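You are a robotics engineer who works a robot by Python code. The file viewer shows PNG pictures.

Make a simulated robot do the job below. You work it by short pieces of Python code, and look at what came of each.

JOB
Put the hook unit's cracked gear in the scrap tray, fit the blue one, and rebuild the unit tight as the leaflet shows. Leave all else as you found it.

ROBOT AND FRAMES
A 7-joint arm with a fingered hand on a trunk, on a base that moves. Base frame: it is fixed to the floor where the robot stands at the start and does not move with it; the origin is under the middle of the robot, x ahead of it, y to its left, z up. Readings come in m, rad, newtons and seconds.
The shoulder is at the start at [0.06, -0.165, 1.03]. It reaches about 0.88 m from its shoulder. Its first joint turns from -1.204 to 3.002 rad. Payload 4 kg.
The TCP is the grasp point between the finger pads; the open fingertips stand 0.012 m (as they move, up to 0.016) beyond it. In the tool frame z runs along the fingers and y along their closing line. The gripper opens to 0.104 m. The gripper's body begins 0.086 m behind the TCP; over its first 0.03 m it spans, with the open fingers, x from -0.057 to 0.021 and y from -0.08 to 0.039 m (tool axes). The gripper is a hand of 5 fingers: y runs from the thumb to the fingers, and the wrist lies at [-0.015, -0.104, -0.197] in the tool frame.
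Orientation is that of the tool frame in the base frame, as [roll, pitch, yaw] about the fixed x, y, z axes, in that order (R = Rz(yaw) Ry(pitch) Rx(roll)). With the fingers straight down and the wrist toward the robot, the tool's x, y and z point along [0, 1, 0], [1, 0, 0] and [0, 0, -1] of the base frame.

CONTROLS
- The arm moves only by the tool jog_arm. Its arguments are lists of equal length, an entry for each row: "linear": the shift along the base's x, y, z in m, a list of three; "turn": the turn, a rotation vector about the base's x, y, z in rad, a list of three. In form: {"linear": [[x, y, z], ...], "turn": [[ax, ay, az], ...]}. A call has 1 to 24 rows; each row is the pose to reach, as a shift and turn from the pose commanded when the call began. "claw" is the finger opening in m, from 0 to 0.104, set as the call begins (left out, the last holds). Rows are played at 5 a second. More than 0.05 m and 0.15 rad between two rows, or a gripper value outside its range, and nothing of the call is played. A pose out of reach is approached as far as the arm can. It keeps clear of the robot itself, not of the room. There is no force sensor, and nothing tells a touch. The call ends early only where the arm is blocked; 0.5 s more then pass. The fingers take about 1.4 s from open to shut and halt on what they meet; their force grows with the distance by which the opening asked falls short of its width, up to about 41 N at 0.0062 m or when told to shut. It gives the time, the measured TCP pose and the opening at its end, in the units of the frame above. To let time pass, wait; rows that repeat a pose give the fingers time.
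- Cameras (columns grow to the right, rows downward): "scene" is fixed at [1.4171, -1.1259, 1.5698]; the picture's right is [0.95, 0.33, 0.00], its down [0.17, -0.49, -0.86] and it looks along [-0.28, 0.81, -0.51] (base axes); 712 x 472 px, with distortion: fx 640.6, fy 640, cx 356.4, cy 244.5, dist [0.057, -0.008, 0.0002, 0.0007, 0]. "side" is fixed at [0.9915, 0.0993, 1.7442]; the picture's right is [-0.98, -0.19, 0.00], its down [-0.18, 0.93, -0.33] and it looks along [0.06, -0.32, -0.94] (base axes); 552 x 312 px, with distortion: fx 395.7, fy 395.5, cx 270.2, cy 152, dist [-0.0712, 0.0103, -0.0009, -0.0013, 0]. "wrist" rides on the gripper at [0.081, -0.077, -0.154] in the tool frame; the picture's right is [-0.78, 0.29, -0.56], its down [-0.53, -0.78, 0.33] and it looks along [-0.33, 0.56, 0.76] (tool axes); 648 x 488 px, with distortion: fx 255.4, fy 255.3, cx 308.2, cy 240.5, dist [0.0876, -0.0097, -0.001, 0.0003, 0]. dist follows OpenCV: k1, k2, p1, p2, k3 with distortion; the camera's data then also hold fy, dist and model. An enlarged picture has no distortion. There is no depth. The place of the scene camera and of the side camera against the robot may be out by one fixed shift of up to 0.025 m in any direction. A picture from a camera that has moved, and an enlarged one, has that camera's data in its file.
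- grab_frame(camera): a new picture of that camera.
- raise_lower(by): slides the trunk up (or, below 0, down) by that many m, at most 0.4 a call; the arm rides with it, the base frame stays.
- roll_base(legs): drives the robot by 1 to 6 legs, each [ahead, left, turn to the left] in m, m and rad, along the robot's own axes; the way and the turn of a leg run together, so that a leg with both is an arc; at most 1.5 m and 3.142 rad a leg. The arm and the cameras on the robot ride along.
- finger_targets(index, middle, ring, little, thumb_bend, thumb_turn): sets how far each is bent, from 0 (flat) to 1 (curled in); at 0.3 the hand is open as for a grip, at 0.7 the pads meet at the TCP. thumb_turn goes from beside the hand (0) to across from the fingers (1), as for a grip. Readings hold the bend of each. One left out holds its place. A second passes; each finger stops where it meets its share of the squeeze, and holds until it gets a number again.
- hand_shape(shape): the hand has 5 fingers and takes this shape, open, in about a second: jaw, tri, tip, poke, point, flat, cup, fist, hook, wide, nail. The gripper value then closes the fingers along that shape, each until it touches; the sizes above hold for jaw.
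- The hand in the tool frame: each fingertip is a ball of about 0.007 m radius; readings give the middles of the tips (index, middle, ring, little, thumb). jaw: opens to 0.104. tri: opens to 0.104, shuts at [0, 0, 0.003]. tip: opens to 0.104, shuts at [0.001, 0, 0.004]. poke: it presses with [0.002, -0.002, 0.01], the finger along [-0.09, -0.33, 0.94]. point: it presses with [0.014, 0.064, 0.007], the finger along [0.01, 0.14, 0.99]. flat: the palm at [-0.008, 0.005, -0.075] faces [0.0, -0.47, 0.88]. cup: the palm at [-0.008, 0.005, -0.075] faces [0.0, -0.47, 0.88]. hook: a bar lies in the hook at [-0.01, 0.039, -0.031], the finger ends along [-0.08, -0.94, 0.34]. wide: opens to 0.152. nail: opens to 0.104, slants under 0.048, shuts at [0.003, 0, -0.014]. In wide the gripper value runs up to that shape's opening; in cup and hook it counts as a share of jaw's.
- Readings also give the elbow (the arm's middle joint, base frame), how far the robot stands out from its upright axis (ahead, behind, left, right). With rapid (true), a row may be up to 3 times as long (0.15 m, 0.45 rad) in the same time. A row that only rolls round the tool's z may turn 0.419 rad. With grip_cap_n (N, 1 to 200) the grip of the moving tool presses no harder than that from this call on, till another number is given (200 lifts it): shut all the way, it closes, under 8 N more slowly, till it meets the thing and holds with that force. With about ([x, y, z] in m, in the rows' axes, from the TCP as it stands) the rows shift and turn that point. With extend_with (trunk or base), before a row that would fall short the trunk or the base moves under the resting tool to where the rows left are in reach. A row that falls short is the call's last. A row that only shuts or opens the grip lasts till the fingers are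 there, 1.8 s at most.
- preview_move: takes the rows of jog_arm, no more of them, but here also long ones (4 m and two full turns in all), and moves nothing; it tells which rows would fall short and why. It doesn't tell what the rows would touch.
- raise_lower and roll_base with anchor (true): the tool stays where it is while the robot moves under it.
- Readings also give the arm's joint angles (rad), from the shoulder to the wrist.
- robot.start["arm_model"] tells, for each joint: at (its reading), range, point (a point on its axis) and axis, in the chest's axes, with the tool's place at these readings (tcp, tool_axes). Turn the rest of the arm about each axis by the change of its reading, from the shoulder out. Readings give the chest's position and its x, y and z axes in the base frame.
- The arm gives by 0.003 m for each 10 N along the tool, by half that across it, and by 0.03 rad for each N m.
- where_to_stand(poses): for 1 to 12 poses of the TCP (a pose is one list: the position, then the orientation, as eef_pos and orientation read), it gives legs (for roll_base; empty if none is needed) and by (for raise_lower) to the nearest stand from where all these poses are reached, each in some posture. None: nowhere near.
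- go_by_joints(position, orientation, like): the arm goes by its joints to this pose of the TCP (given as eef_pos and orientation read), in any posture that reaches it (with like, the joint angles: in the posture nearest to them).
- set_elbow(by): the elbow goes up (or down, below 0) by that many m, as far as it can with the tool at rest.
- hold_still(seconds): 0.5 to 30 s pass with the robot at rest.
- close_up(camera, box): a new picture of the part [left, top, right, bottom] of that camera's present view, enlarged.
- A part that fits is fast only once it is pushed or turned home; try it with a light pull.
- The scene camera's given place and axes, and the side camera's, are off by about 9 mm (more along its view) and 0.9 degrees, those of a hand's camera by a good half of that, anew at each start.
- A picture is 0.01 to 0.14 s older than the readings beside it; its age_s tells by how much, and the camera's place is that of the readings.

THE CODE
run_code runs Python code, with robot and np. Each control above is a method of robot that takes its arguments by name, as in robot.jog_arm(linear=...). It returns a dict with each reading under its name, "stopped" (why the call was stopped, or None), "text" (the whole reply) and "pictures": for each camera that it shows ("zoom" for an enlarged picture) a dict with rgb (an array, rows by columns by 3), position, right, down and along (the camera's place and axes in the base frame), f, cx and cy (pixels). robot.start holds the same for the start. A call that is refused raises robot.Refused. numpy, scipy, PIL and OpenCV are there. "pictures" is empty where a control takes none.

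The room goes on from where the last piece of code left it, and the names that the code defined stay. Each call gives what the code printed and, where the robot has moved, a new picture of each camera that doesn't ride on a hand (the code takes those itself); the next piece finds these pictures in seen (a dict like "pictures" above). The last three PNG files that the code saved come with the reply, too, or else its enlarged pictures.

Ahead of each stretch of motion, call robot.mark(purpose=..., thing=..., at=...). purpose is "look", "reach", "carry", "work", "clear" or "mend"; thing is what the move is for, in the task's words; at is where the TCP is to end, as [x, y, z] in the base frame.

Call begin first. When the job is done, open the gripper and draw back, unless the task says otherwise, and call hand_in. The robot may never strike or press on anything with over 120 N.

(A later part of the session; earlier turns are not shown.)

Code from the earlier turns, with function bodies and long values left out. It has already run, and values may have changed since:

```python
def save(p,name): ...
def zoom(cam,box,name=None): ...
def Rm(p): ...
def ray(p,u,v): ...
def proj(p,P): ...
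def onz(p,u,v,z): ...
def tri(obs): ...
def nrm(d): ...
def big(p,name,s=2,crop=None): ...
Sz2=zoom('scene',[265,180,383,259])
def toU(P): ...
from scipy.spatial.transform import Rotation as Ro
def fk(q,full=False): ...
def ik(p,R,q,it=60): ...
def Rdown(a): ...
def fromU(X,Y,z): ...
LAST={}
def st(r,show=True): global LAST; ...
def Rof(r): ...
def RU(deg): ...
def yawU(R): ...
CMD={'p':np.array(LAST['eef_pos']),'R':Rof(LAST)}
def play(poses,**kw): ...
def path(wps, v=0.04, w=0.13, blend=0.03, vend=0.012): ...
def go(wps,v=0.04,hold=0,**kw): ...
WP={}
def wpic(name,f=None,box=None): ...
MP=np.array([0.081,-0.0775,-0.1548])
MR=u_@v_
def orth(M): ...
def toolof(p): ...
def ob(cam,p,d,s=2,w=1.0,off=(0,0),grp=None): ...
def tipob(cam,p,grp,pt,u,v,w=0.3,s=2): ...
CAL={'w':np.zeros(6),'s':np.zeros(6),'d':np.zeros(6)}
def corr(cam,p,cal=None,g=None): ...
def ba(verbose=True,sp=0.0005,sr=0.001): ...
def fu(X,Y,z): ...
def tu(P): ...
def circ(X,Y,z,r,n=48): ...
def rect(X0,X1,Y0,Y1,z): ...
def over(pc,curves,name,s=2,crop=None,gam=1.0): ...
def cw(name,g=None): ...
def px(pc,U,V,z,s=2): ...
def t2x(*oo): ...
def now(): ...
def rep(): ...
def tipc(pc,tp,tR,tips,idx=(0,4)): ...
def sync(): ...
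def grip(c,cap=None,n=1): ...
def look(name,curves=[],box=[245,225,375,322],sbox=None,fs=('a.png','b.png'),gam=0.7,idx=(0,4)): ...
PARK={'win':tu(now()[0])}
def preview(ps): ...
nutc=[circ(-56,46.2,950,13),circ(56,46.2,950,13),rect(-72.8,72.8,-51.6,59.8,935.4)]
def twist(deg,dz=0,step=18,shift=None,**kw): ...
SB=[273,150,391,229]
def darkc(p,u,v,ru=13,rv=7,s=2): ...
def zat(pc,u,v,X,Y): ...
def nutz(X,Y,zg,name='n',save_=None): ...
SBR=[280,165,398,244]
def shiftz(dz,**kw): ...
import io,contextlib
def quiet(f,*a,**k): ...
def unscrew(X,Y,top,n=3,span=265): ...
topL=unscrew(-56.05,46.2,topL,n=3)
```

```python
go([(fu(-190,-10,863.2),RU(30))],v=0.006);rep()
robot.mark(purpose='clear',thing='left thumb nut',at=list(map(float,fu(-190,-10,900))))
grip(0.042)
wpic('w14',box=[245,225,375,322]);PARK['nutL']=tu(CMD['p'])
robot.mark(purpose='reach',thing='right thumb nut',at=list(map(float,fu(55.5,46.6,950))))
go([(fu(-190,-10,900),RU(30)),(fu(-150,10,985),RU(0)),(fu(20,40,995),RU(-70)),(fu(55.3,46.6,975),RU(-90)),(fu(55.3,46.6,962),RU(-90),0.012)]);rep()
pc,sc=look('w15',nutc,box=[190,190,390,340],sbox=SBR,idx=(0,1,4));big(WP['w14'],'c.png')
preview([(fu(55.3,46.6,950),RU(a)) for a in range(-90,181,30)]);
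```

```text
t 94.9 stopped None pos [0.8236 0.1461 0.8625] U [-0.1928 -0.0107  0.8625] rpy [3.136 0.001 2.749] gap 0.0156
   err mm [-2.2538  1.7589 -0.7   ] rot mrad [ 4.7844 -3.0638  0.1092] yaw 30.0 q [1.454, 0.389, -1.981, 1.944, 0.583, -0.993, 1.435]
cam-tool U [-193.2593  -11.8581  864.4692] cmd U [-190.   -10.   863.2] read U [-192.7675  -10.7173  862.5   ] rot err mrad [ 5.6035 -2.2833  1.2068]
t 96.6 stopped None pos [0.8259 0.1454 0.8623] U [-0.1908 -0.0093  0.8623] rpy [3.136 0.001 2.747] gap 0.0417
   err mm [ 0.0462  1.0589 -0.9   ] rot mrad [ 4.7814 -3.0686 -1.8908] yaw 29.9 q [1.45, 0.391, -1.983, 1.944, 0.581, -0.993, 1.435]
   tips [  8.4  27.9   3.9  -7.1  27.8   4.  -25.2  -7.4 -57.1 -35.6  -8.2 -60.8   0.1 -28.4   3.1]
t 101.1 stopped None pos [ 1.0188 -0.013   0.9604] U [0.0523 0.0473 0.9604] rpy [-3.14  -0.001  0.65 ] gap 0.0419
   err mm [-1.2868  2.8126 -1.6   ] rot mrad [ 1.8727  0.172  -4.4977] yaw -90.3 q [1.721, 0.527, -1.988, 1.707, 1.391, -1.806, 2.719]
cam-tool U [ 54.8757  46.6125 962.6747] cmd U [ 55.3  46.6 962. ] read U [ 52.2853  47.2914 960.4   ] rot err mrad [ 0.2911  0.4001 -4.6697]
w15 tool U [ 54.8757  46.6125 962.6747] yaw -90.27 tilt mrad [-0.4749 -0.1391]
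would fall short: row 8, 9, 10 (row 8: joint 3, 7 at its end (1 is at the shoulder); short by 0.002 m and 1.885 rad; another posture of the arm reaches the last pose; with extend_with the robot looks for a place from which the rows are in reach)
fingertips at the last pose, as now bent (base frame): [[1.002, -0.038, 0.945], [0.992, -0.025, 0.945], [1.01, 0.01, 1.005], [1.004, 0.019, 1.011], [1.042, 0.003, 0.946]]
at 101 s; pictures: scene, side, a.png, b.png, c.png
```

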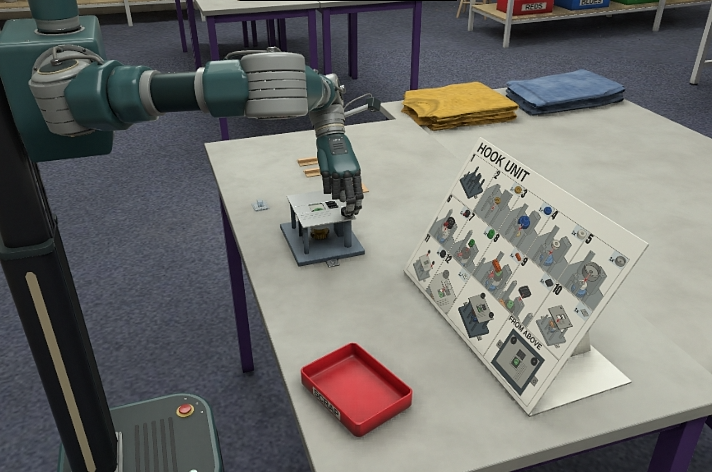

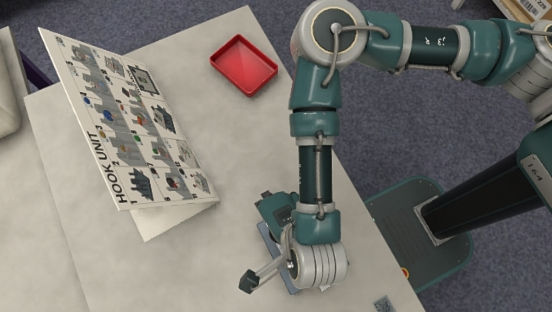

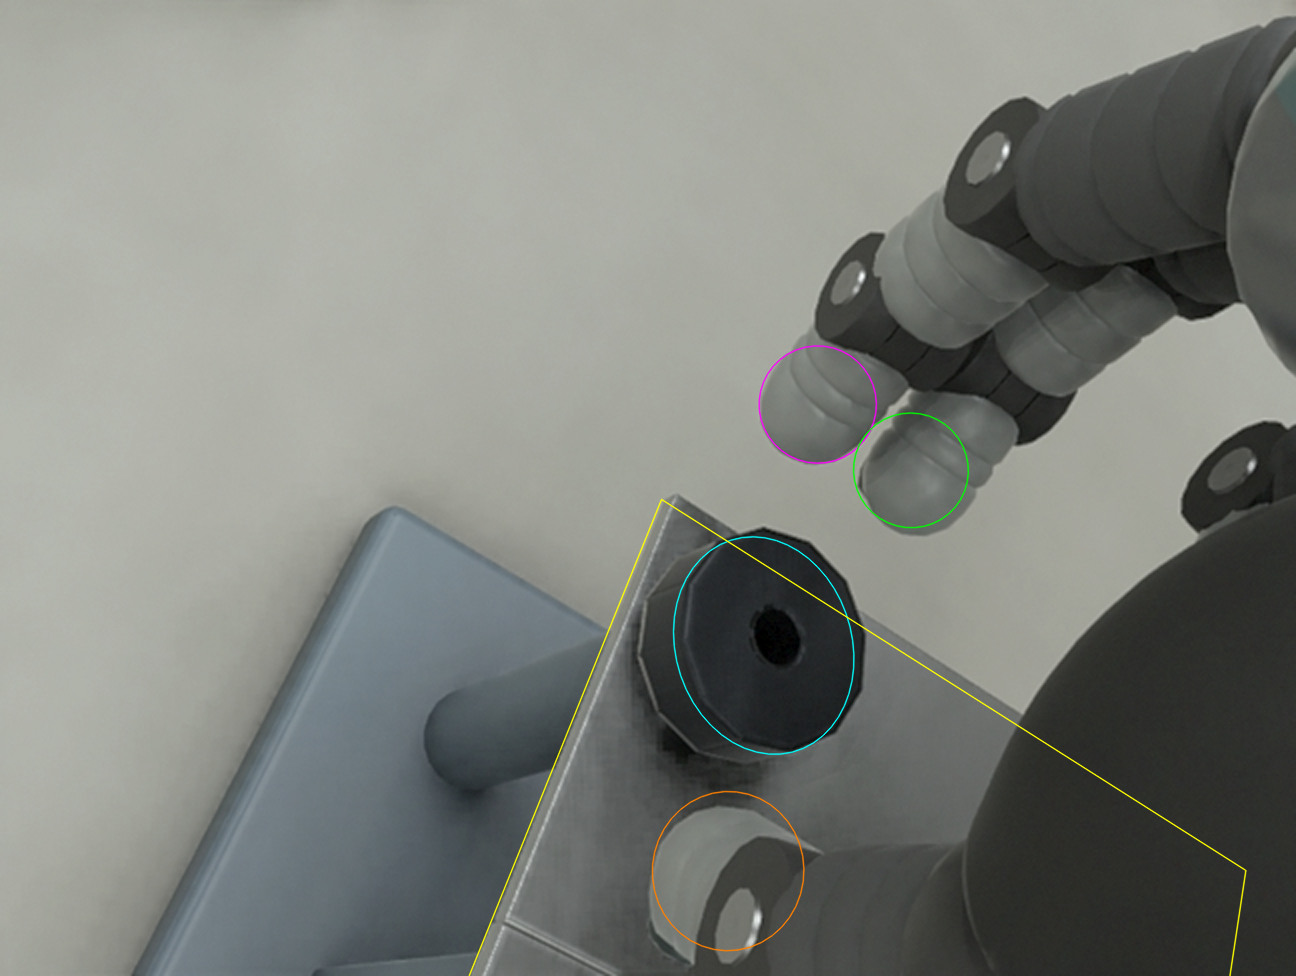

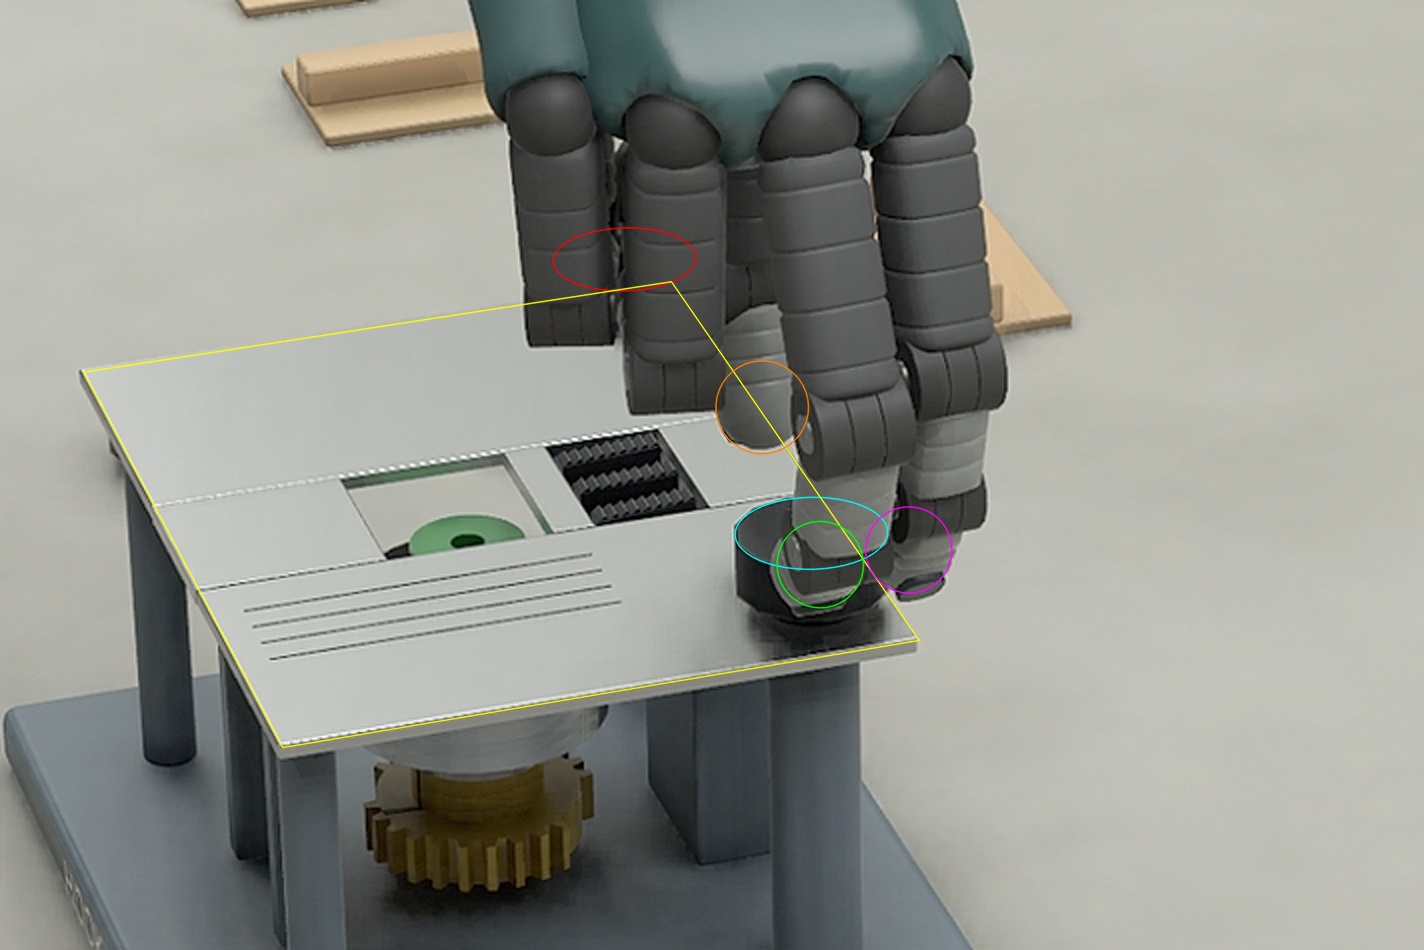

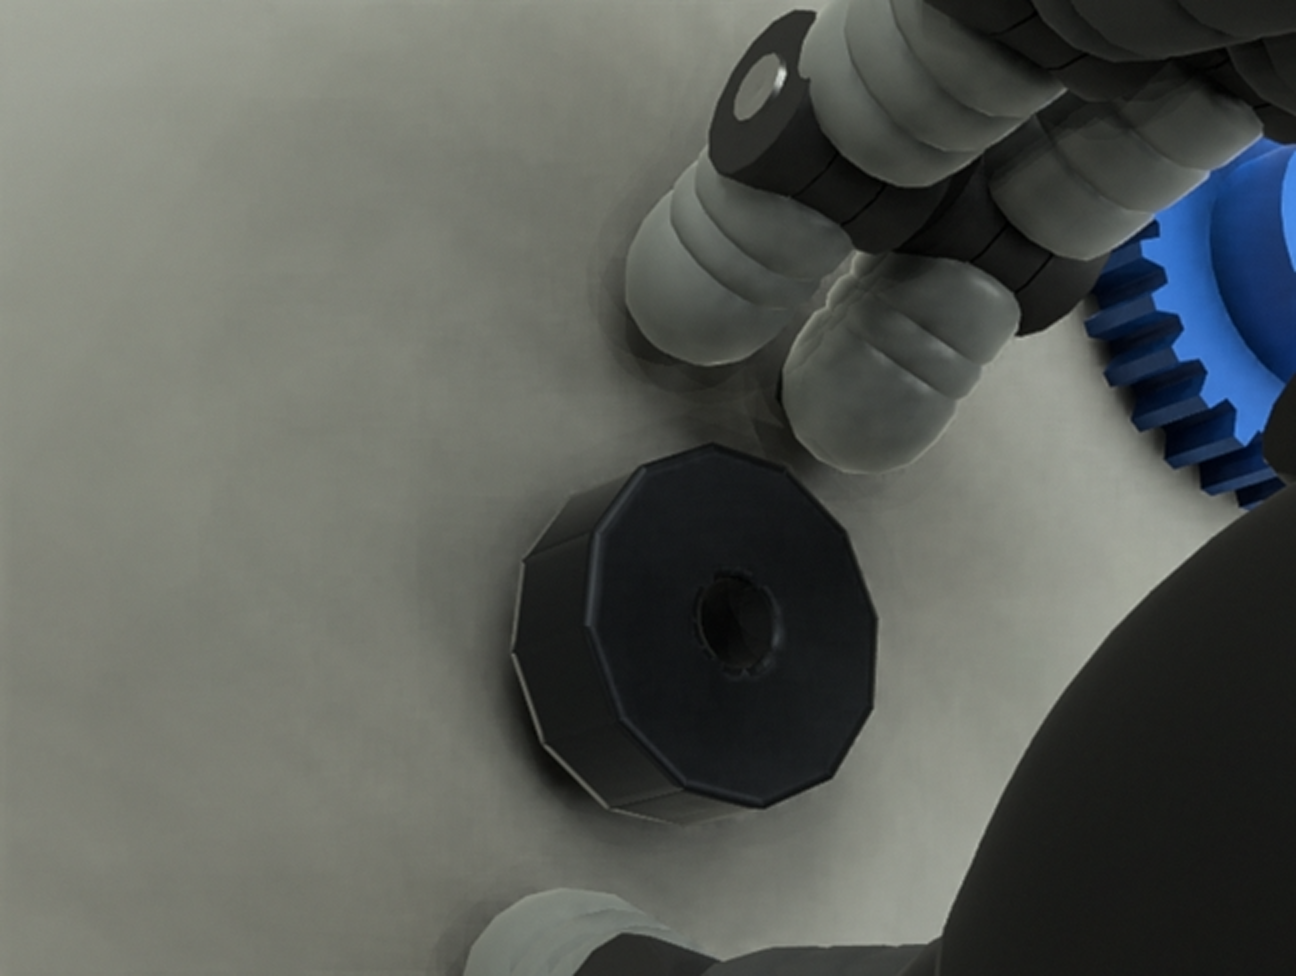

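```python
def toolcam(p):
    q=dict(p);cal=CAL['w'];q['position']=MP+cal[:3];q['right'],q['down'],q['along']=Ro.from_rotvec(cal[3:]).as_matrix()@MR;return q
def intool(name,U,V,zt,s=2):
    q=toolcam(WP[name]);return onz(q,(U+.5)/s-.5,(V+.5)/s-.5,zt/1000)*1000
print('nutR in tool',intool('w15',777,637,11.9),intool('w15',777,637,11.0))
print('w7',intool('w7',728,660,17.3),'w8',intool('w8',727,612,0.6),'w12',intool('w12',729,620,-0.6),'w13',intool('w13',735,635,-0.6),'w14',intool('w14',738,623,-1))
p0=fu(55.3,46.6,950)-CMD['p']
r=robot.preview_move(linear=[list(map(float,p0))]*10,turn=[[0,0,float(np.radians(a))] for a in range(0,271,30)]);print(r['text'])
```

```text
nutR in tool [-1.1201  2.147  11.9   ] [-0.6406  1.6927 11.    ]
w7 [ 1.3062 -1.2087 17.3   ] w8 [-0.6908  0.9648  0.6   ] w12 [-0.3801 -0.1494 -0.6   ] w13 [-1.2591 -0.9349 -0.6   ] w14 [-0.9571 -0.1716 -1.    ]
every row is in reach
fingertips at the last pose, as now bent (base frame): [[1.002, -0.038, 0.945], [0.992, -0.025, 0.945], [1.01, 0.01, 1.005], [1.004, 0.019, 1.011], [1.042, 0.003, 0.946]]
at 101 s; pictures: scene, side
```

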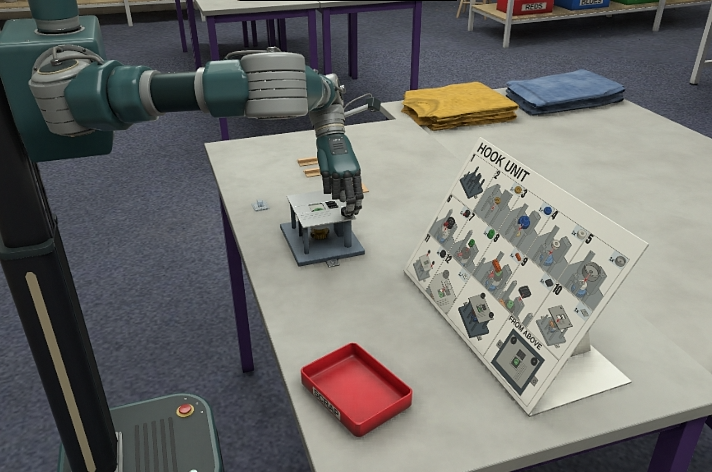

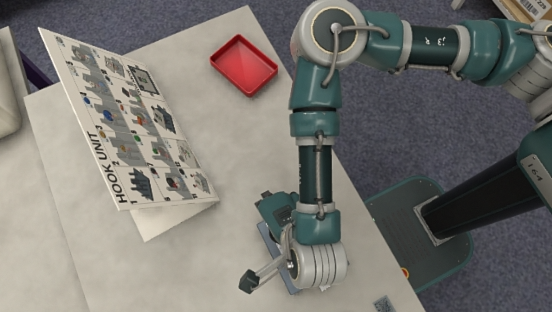

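```python
go([(fu(56.4,46.3,950.0),RU(-90))],v=0.008)
robot.mark(purpose='work',thing='right thumb nut',at=list(map(float,fu(56,46.2,955))))
grip(0.0,cap=25)
twist(265,dz=0.7,step=17)
topR=nutz(55.8,46.2,951)
look('w16',nutc,sbox=SBR,idx=(0,1,4));
```

```text
t 101.9 stopped None pos [ 1.0186 -0.0153  0.9499] U [0.054  0.0457 0.9499] rpy [-3.14  -0.001  0.651] gap 0.0419
   err mm [-1.9184  1.5679 -0.1   ] rot mrad [ 1.8726  0.1729 -3.4977] yaw -90.2 q [1.7, 0.529, -1.995, 1.705, 1.374, -1.792, 2.728]
t 103.7 stopped None pos [ 1.019  -0.0173  0.9485] U [0.0558 0.0448 0.9485] rpy [ 3.141 -0.001  0.651] gap 0.0152
   err mm [-1.5184 -0.4321 -1.5   ] rot mrad [ 0.1366 -1.1544 -3.4988] yaw -90.2 q [1.7, 0.527, -1.995, 1.707, 1.374, -1.794, 2.728]
   tips [  9.   16.3   3.5  -7.8  15.    4.3 -24.2  -7.6 -60.6 -35.4  -8.3 -67.1  -1.1 -16.1   3.2]
t 107.6 stopped None pos [ 1.0193 -0.0143  0.95  ] U [0.0536 0.0469 0.95  ] rpy [ 3.136  0.004 -1.002] gap 0.0147
   err mm [-1.2184  2.5679 -0.7   ] rot mrad [0.3633 6.8663 1.5755] yaw -184.9 q [1.583, 0.534, -1.843, 1.176, 2.101, -1.827, -2.436]
nut top [ 55.801   46.2034 950.8476]
w16 tool U [ 55.901   44.432  950.5532] yaw -184.8 tilt mrad [-5.452  -3.8944]
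at 108 s; pictures: scene, side, a.png, b.png
```

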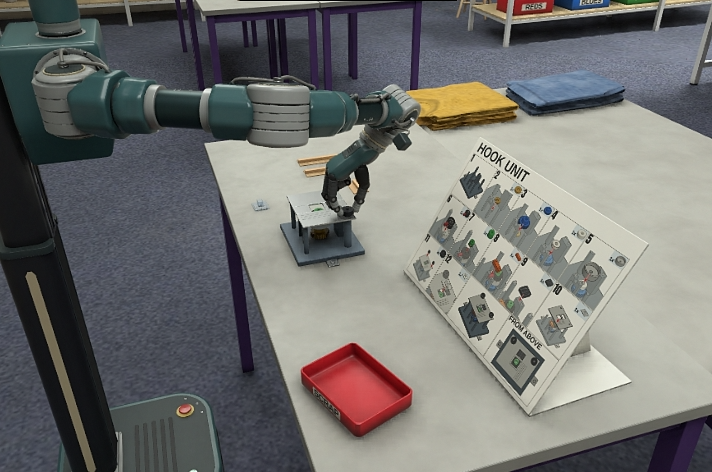

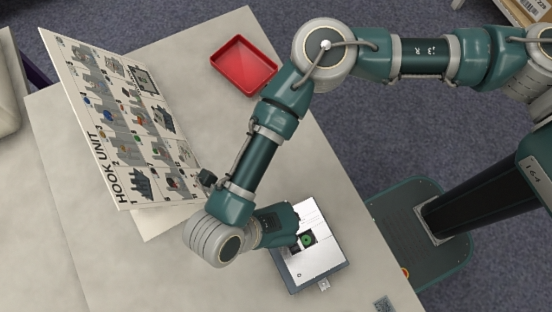

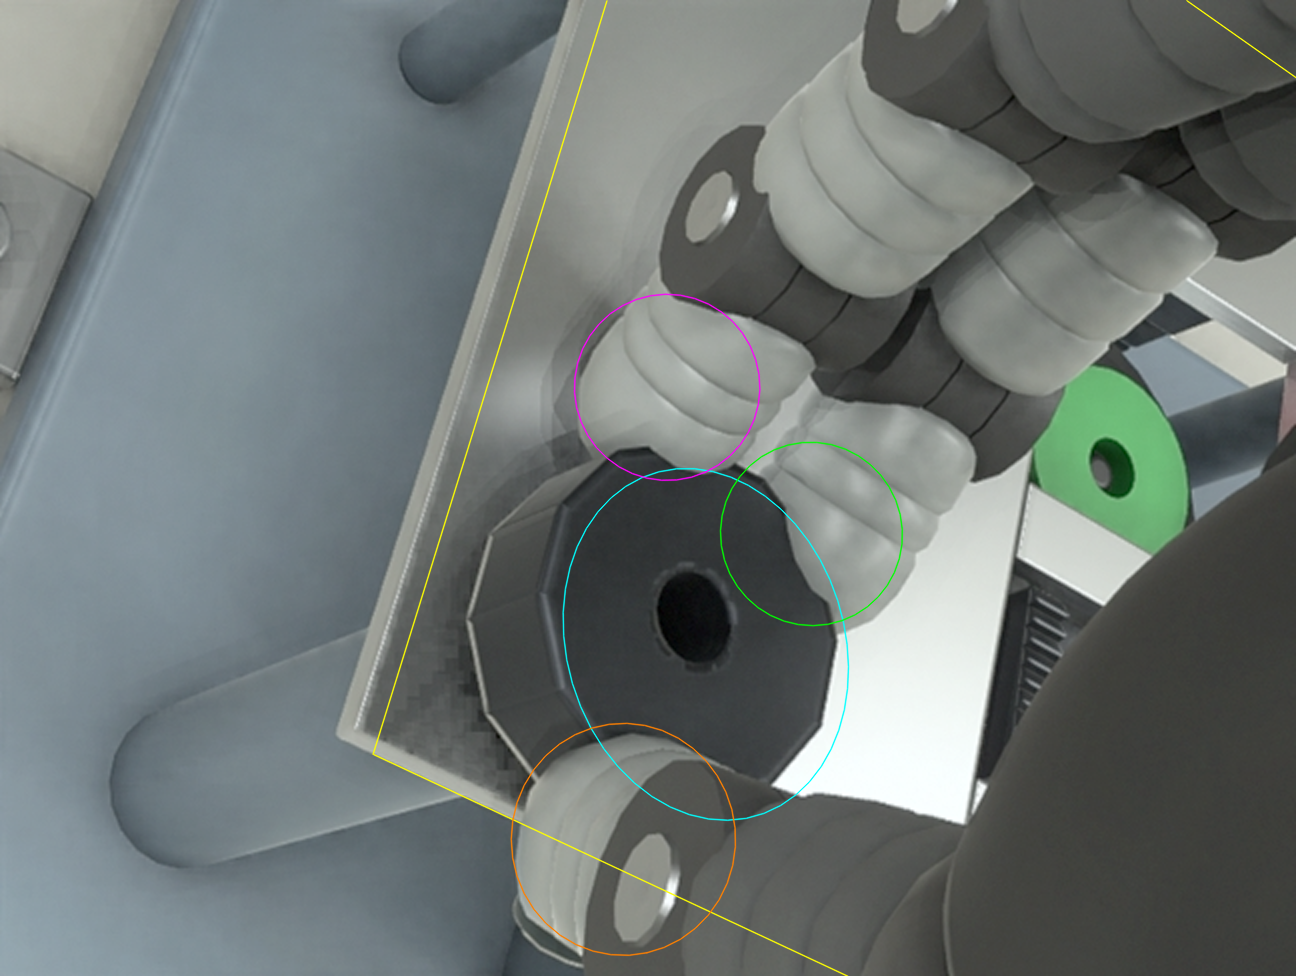

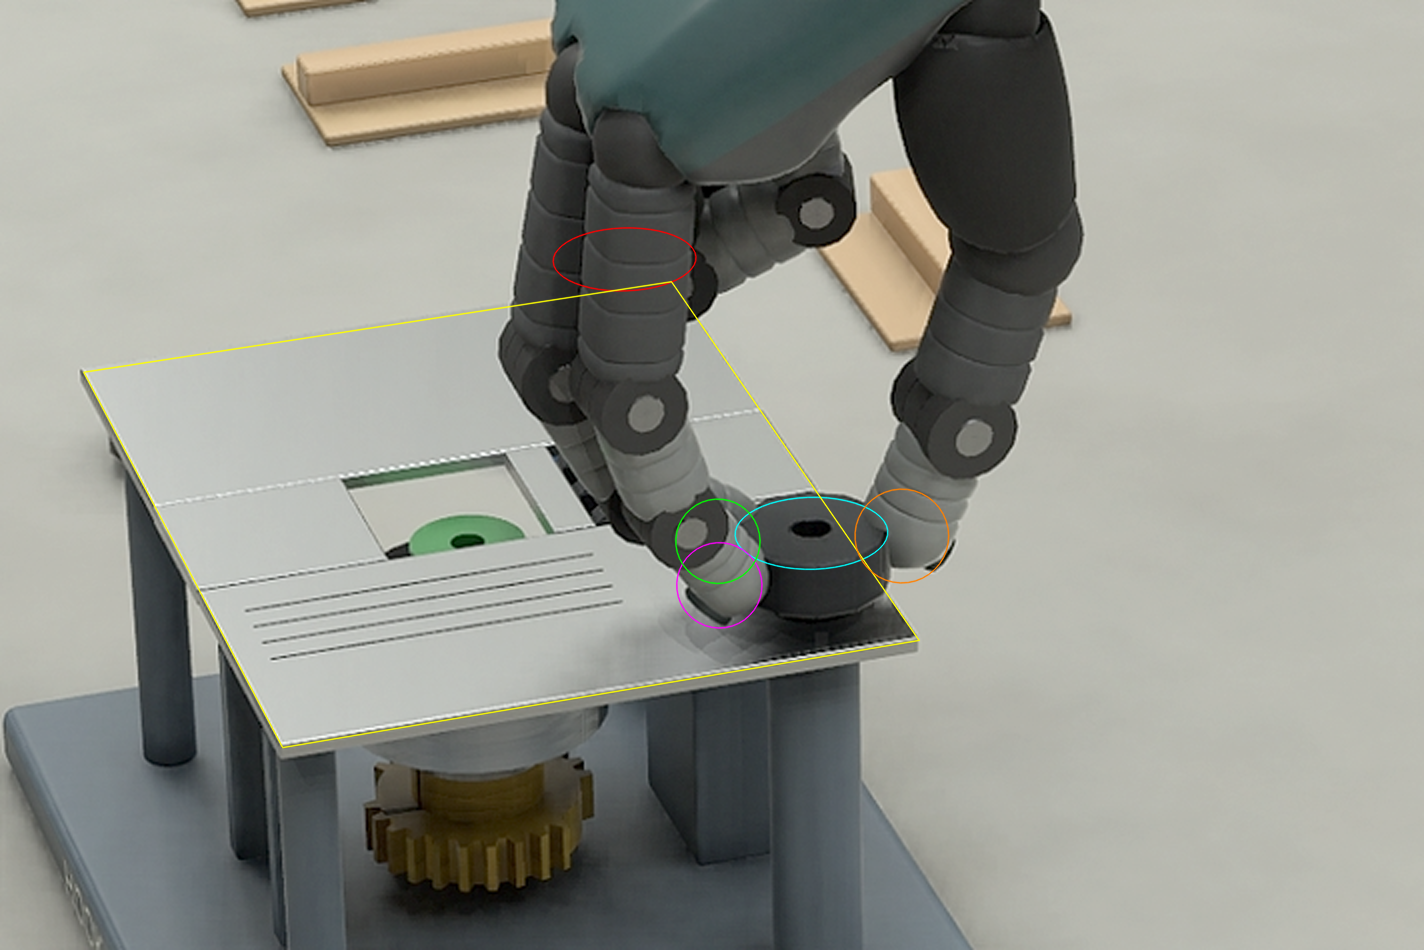

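```python
topR=unscrew(55.8,46.2,topR,n=5)
look('w17',nutc,sbox=SBR,idx=(0,1,4));
```

```text
nut top [ 55.806   46.2193 951.5735]
rise 0.7259379938922166 gap 0.0155 [1.581, 0.534, -1.848, 1.178, 2.103, -1.819, -2.431]
nut top [ 55.8201  46.2651 952.2841]
rise 0.7105285116389268 gap 0.0177 [1.569, 0.534, -1.819, 1.169, 2.093, -1.838, -2.423]
nut top [ 55.8111  46.2359 953.0229]
rise 0.7388158801495592 gap 0.0171 [1.593, 0.536, -1.857, 1.178, 2.115, -1.819, -2.433]
nut top [ 55.8143  46.2461 953.7674]
rise 0.744538099009219 gap 0.0164 [1.59, 0.539, -1.84, 1.178, 2.112, -1.833, -2.431]
nut top [ 55.5504  45.3912 957.3126]
rise 3.545223887601651 gap 0.0152 [1.593, 0.538, -1.847, 1.183, 2.11, -1.827, -2.433]
w17 tool U [ 55.4786  43.6454 954.6447] yaw -184.75 tilt mrad [-8.4131 -2.9139]
at 158 s; pictures: scene, side, a.png, b.png
```

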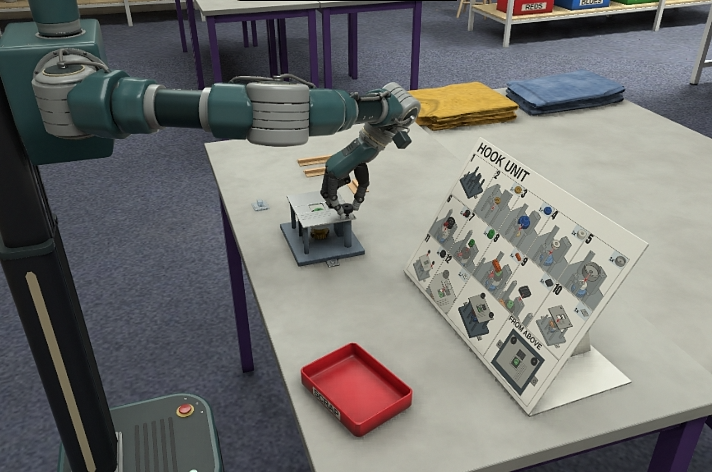

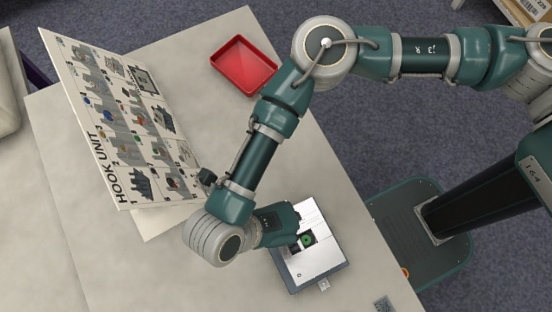

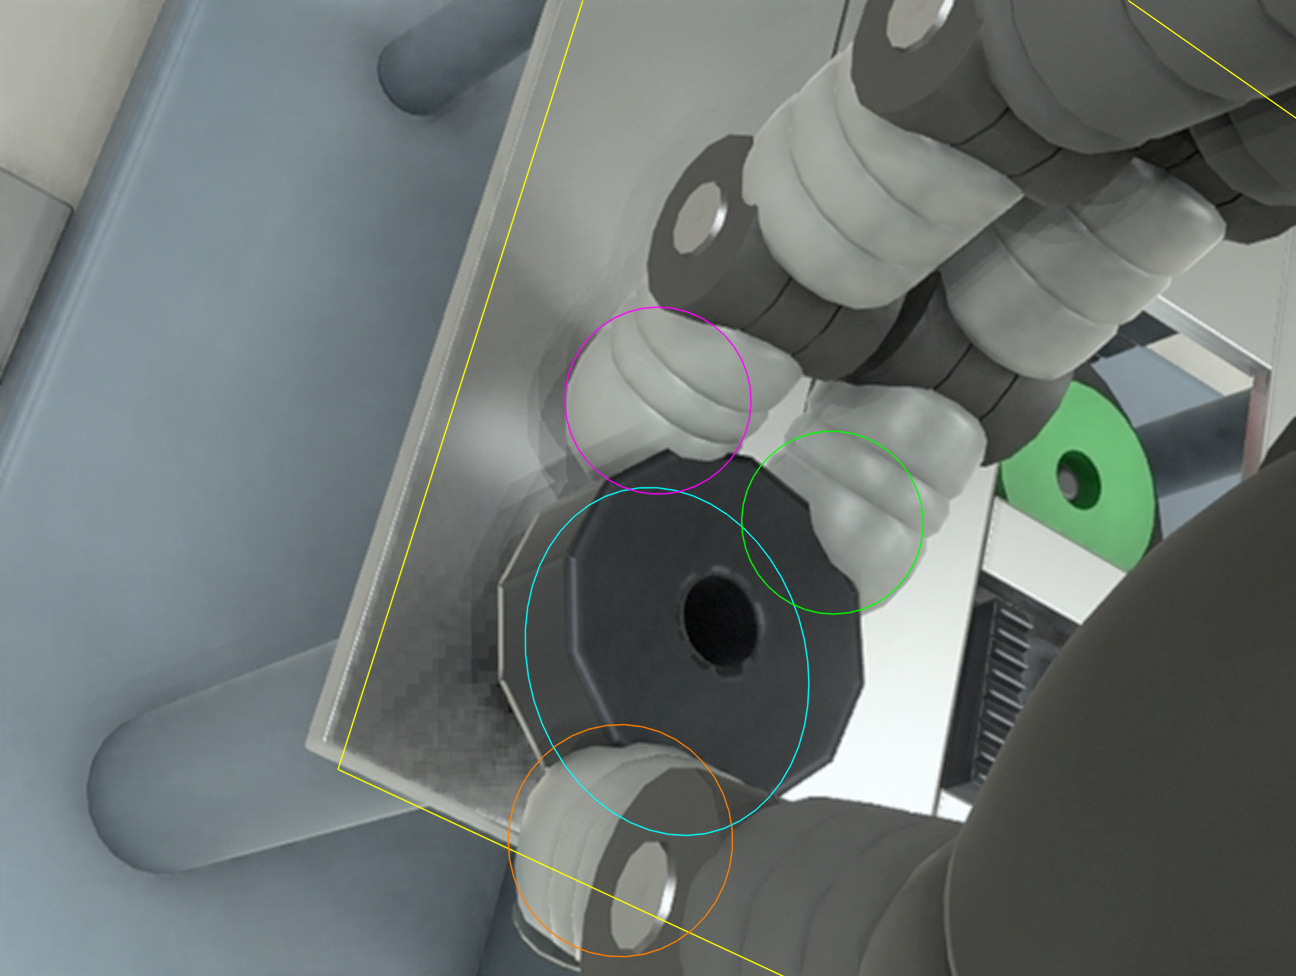

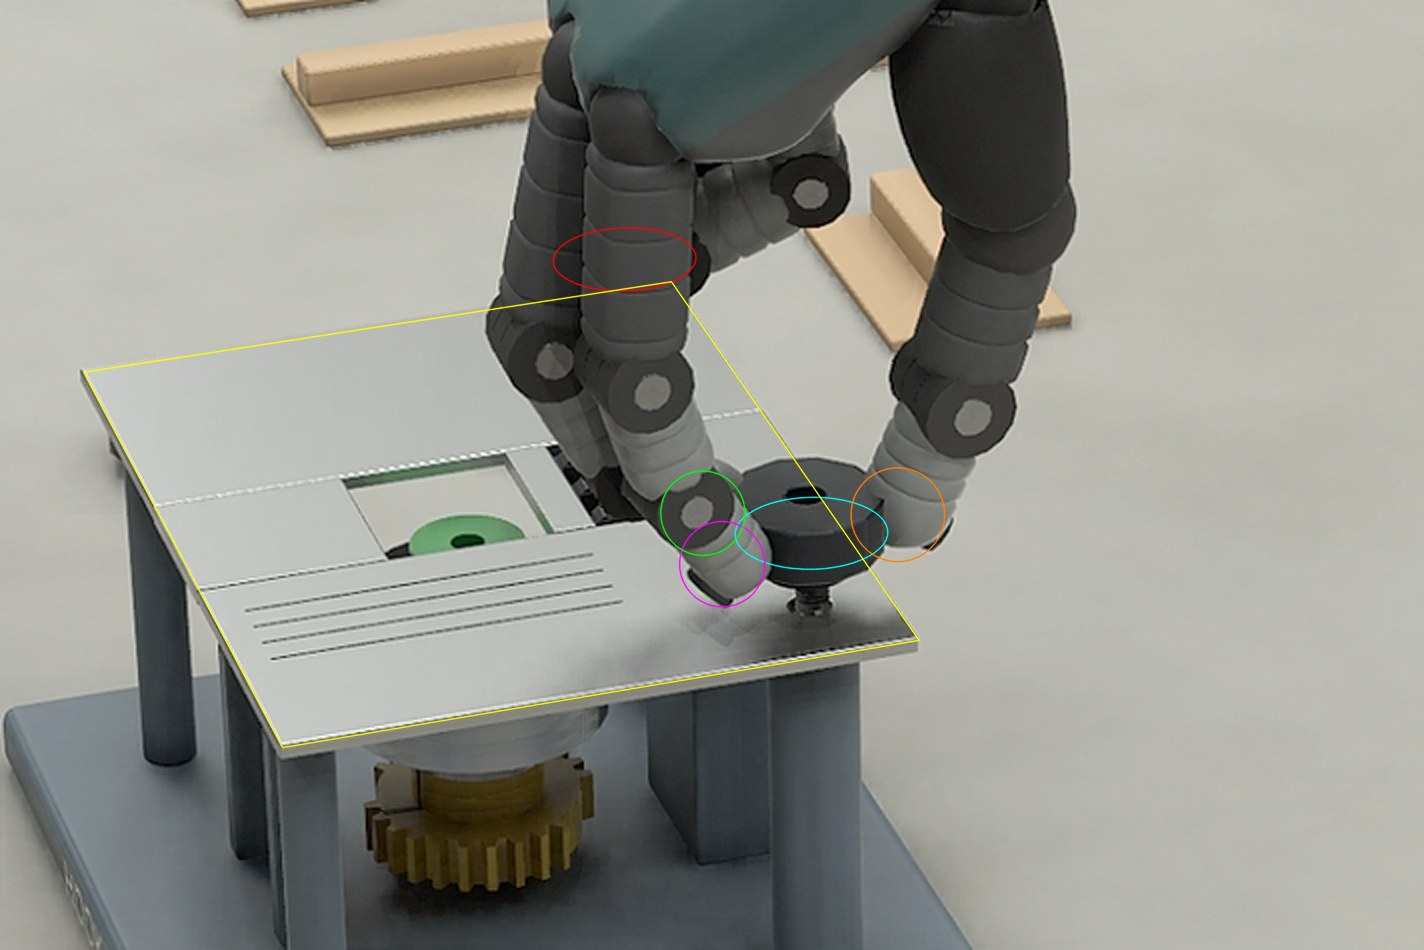

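```python
print(tu(CMD['p']))
robot.mark(purpose='carry',thing='right thumb nut',at=list(map(float,fu(190,20,863.2))))
go([(fu(56.4,46.3,967),RU(175),0.01),(fu(80,35,985),RU(145)),(fu(165,20,950),RU(75)),(fu(190,20,890),RU(45)),(fu(190,20,872),RU(45),0.015),(fu(190,20,863.2),RU(45),0.006)]);rep()
robot.mark(purpose='clear',thing='right thumb nut',at=list(map(float,fu(190,20,900))))
grip(0.042)
PARK['nutR']=tu(CMD['p'])
pc,sc=look('w18',[circ(190,20,850.4,13),circ(190,20,864.8,13)],idx=(0,1,4));
Dp=zoom('side',[258,205,350,257]);Dp2=zoom('side',[258,245,350,297]);Sp=zoom('scene',[265,180,383,259])
```

```text
[ 56.4     46.3    955.1174]
t 163.6 stopped None pos [ 1.0805 -0.1373  0.8619] U [0.1885 0.0206 0.8619] rpy [ 3.136 -0.003  3.004] gap 0.0167
   err mm [-0.4837  1.5704 -1.3   ] rot mrad [ 5.9439  2.2245 -6.7013] yaw 44.6 q [1.504, 1.286, -2.0, 1.712, 1.902, -0.501, -0.651]
cam-tool U [188.1212  20.0052 864.4077] cmd U [190.   20.  863.2] read U [188.4597  20.5722 861.9   ] rot err mrad [ 6.9899  2.8631 -2.4622]
t 165.3 stopped None pos [ 1.0804 -0.1384  0.8625] U [0.1893 0.0198 0.8625] rpy [ 3.138 -0.003  3.006] gap 0.0445
   err mm [-0.5837  0.4704 -0.7   ] rot mrad [ 3.9594  2.4961 -4.6983] yaw 44.7 q [1.504, 1.286, -2.002, 1.714, 1.899, -0.501, -0.648]
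   tips [  9.3  27.5   4.2  -8.8  27.7   4.5 -25.   -6.7 -56.3 -37.1  -8.  -63.4   1.1 -31.2   2.8]
w18 tool U [187.9786  18.2138 862.9665] yaw 44.87 tilt mrad [-6.5497 -0.1687]
at 165 s; pictures: scene, side, a.png, b.png
```

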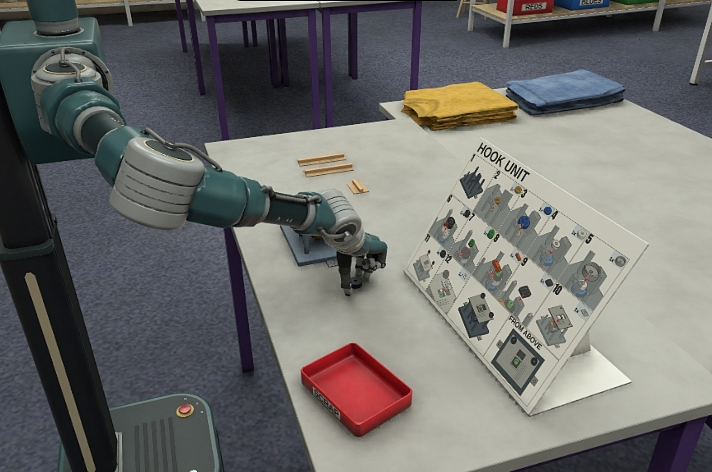

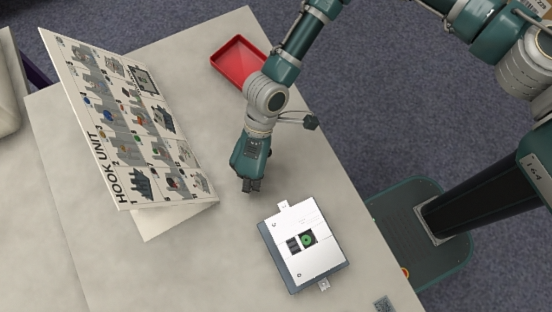

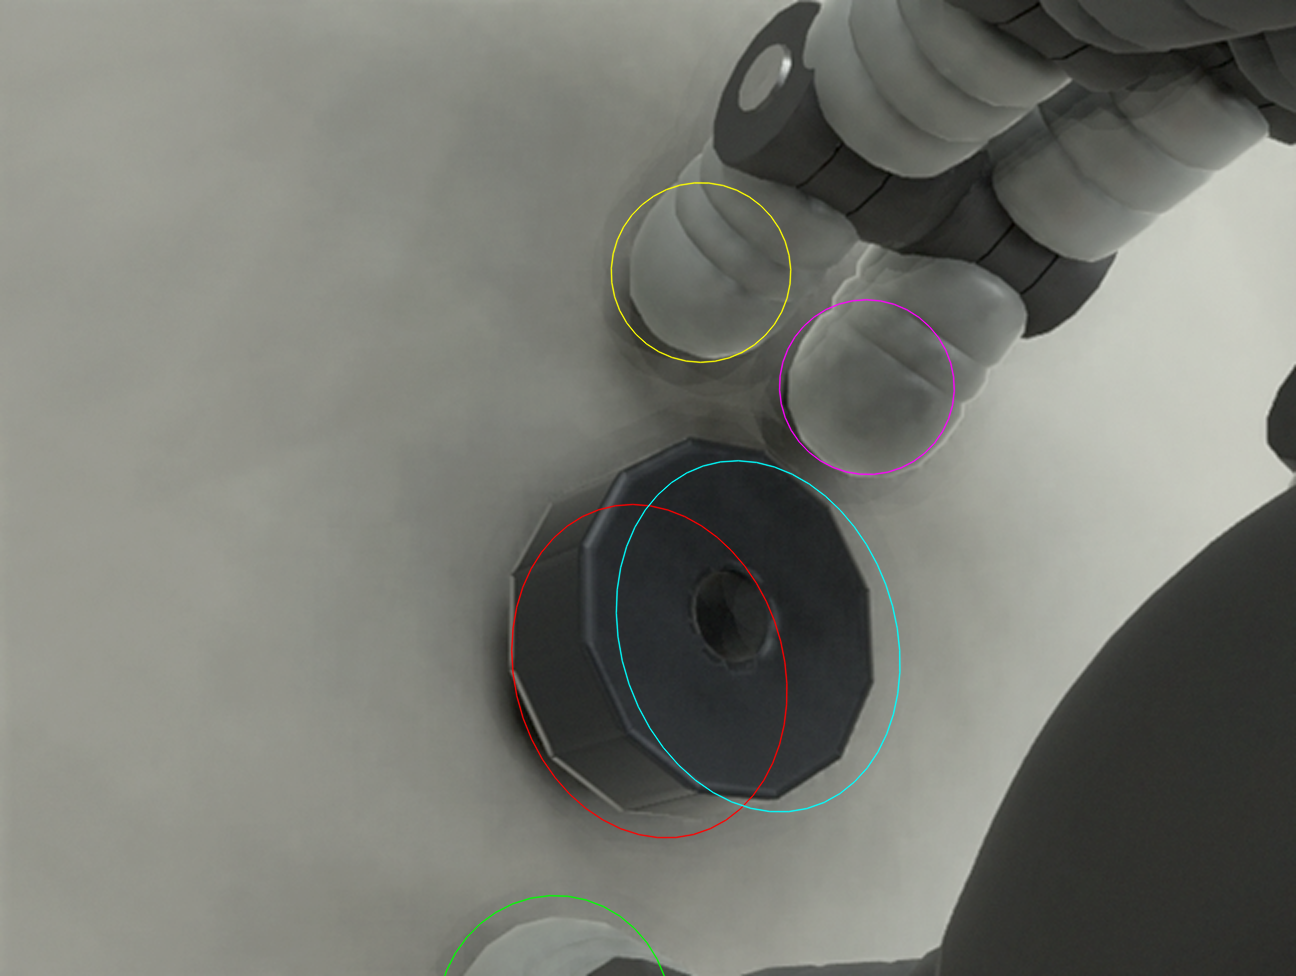

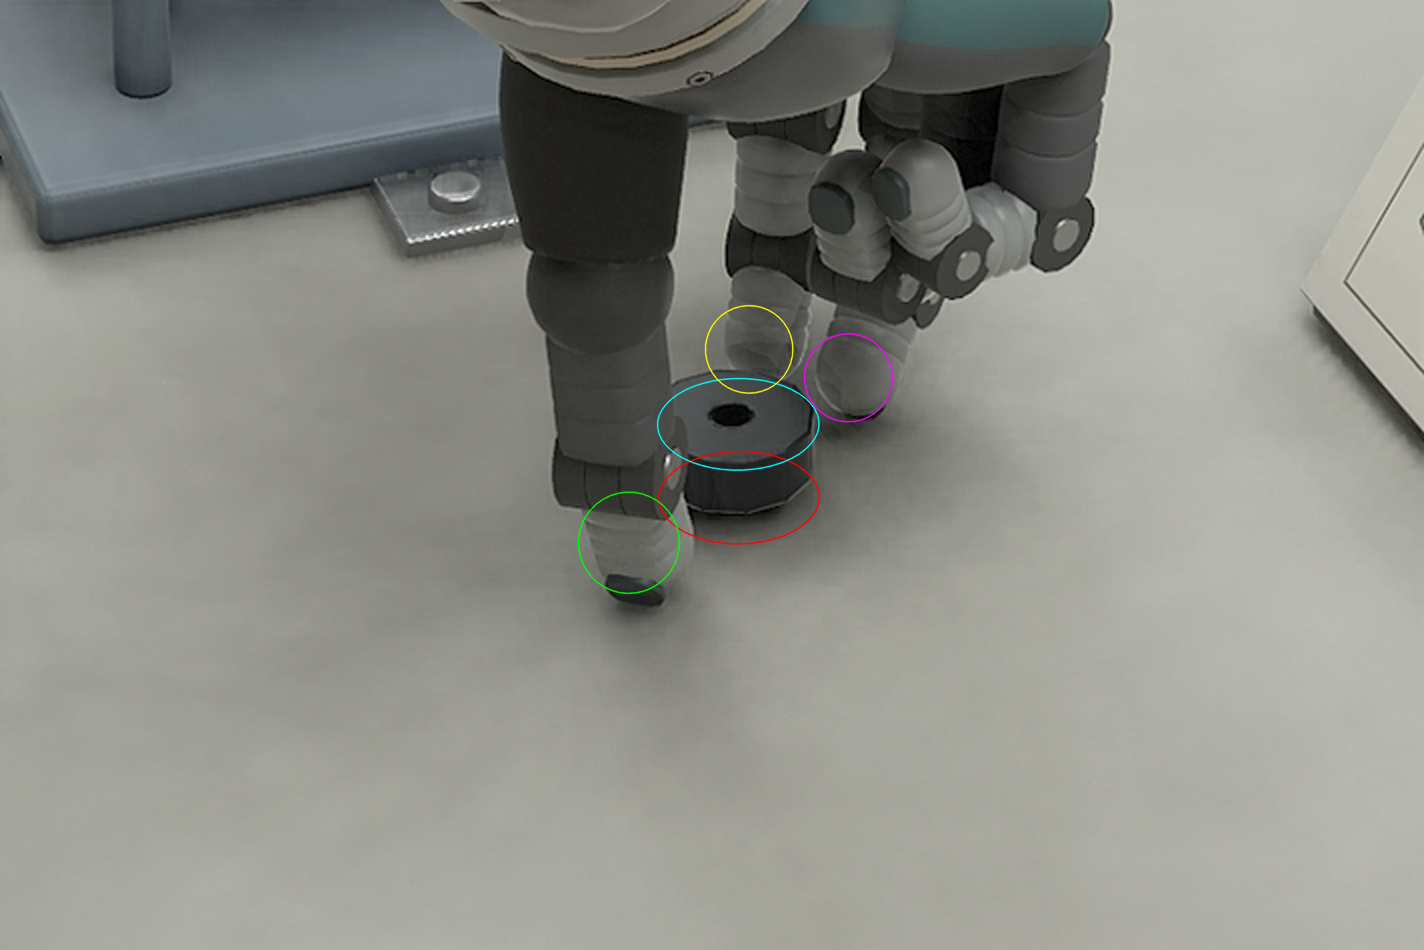

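```python
a=cw('w2c','w2');b=cw('w1a','w1')
for u in [((499,768),(324,484)),((561,803),(346,497)),((1023,456),(501,256)),((979,425),(482,241)),((91,502),(155,373)),((678,197),(335,132))]: print(t2x((a,*u[0]),(b,*u[1])))
a=cw('w2b','w2');cs2=corr('s',Sz2)
print('rail3',t2x((a,840,388),(cs2,1140,113)),t2x((a,866,356),(cs2,1184,106)),t2x((a,531,163),(b,662,450)))
big(Dp,'a.png');big(Dp2,'b.png')
robot.mark(purpose='reach',thing='top plate',at=list(map(float,fu(0,4.1,935.5))))
go([(fu(190,20,900),RU(45)),(fu(140,10,975),RU(30)),(fu(0,4.1,985),RU(0))]);
r=st(robot.hand_shape(shape='wide'));print(np.array(r['fingertips'])*1000)
go([(fu(0,4.1,955),RU(0))],v=0.012,claw=0.128,hold=1);print(np.array(LAST['fingertips'])*1000);rep()
platec=[rect(-72.8,72.8,-51.5,59.8,935.7)]
look('w19',platec,box=[200,170,420,420],sbox=[258,155,376,234],fs=('b.png','c.png'),idx=(0,1,2,4));
```

```text
(array([-349.2395,   55.7203,  861.8706]), array([0.57, 0.57]))
(array([-340.7654,   57.8635,  859.2627]), array([0.65, 0.65]))
(array([-340.1425,  185.2636,  861.6013]), array([0.08, 0.08]))
(array([-348.9367,  183.9795,  862.9938]), array([0.41, 0.41]))
(array([-412.471 ,   56.4191,  861.2969]), array([0.12, 0.12]))
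(array([-412.5665,  185.9589,  860.9438]), array([0.35, 0.35]))
rail3 (array([-190.4079,  155.3697,  862.2061]), array([0.2, 0.2])) (array([-190.1133,  164.7637,  862.3067]), array([0.32, 0.32])) (array([-250.6504,  158.4452,  857.5678]), array([0.28, 0.28]))
t 167.9 stopped None pos [0.9508 0.004  0.9831] U [-0.0026  0.0037  0.9831] rpy [ 3.139 -0.002  2.221] gap 0.0422
   err mm [-1.9047  1.8125 -1.9   ] rot mrad [ 3.1632 -0.8462 -4.2974] yaw -0.2 q [1.721, 0.894, -1.915, 2.251, 0.827, -1.25, 1.538]
t 168.8 stopped None pos [0.9512 0.0041 0.9834] U [-0.0024  0.0041  0.9834] rpy [ 3.139 -0.002  2.222] gap 0.1487
[[  6.1  81.9 -13.8]
 [-10.9  80.  -11.2]
 [-28.1  79.8 -13.2]
 [-47.2  68.5 -28.3]
 [ -0.4 -82.3 -13.1]]
t 170.1 stopped None pos [0.9519 0.0041 0.9542] U [-0.002   0.0046  0.9542] rpy [ 3.141 -0.002  2.221] gap 0.127
   err mm [-0.8047  1.9125 -0.8   ] rot mrad [ 1.9491  0.7432 -4.2954] yaw -0.2 q [1.646, 0.885, -1.937, 2.232, 0.737, -1.225, 1.569]
[[  6.1  67.4  -2.8]
 [-10.8  69.8  -2.9]
 [-26.4  71.6  -6.5]
 [-42.3  68.  -27.2]
 [  0.1 -69.1  -5.1]]
cam-tool U [ -2.8976   3.1677 953.0433] cmd U [  0.    4.1 955. ] read U [ -2.0072   4.6258 954.2   ] rot err mrad [ 3.6477 -0.9483 -2.3745]
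w19 tool U [ -2.8976   3.1677 953.0433] yaw -0.14 tilt mrad [-2.3131  2.9756]
at 170 s; pictures: scene, side, a.png, b.png, c.png
```

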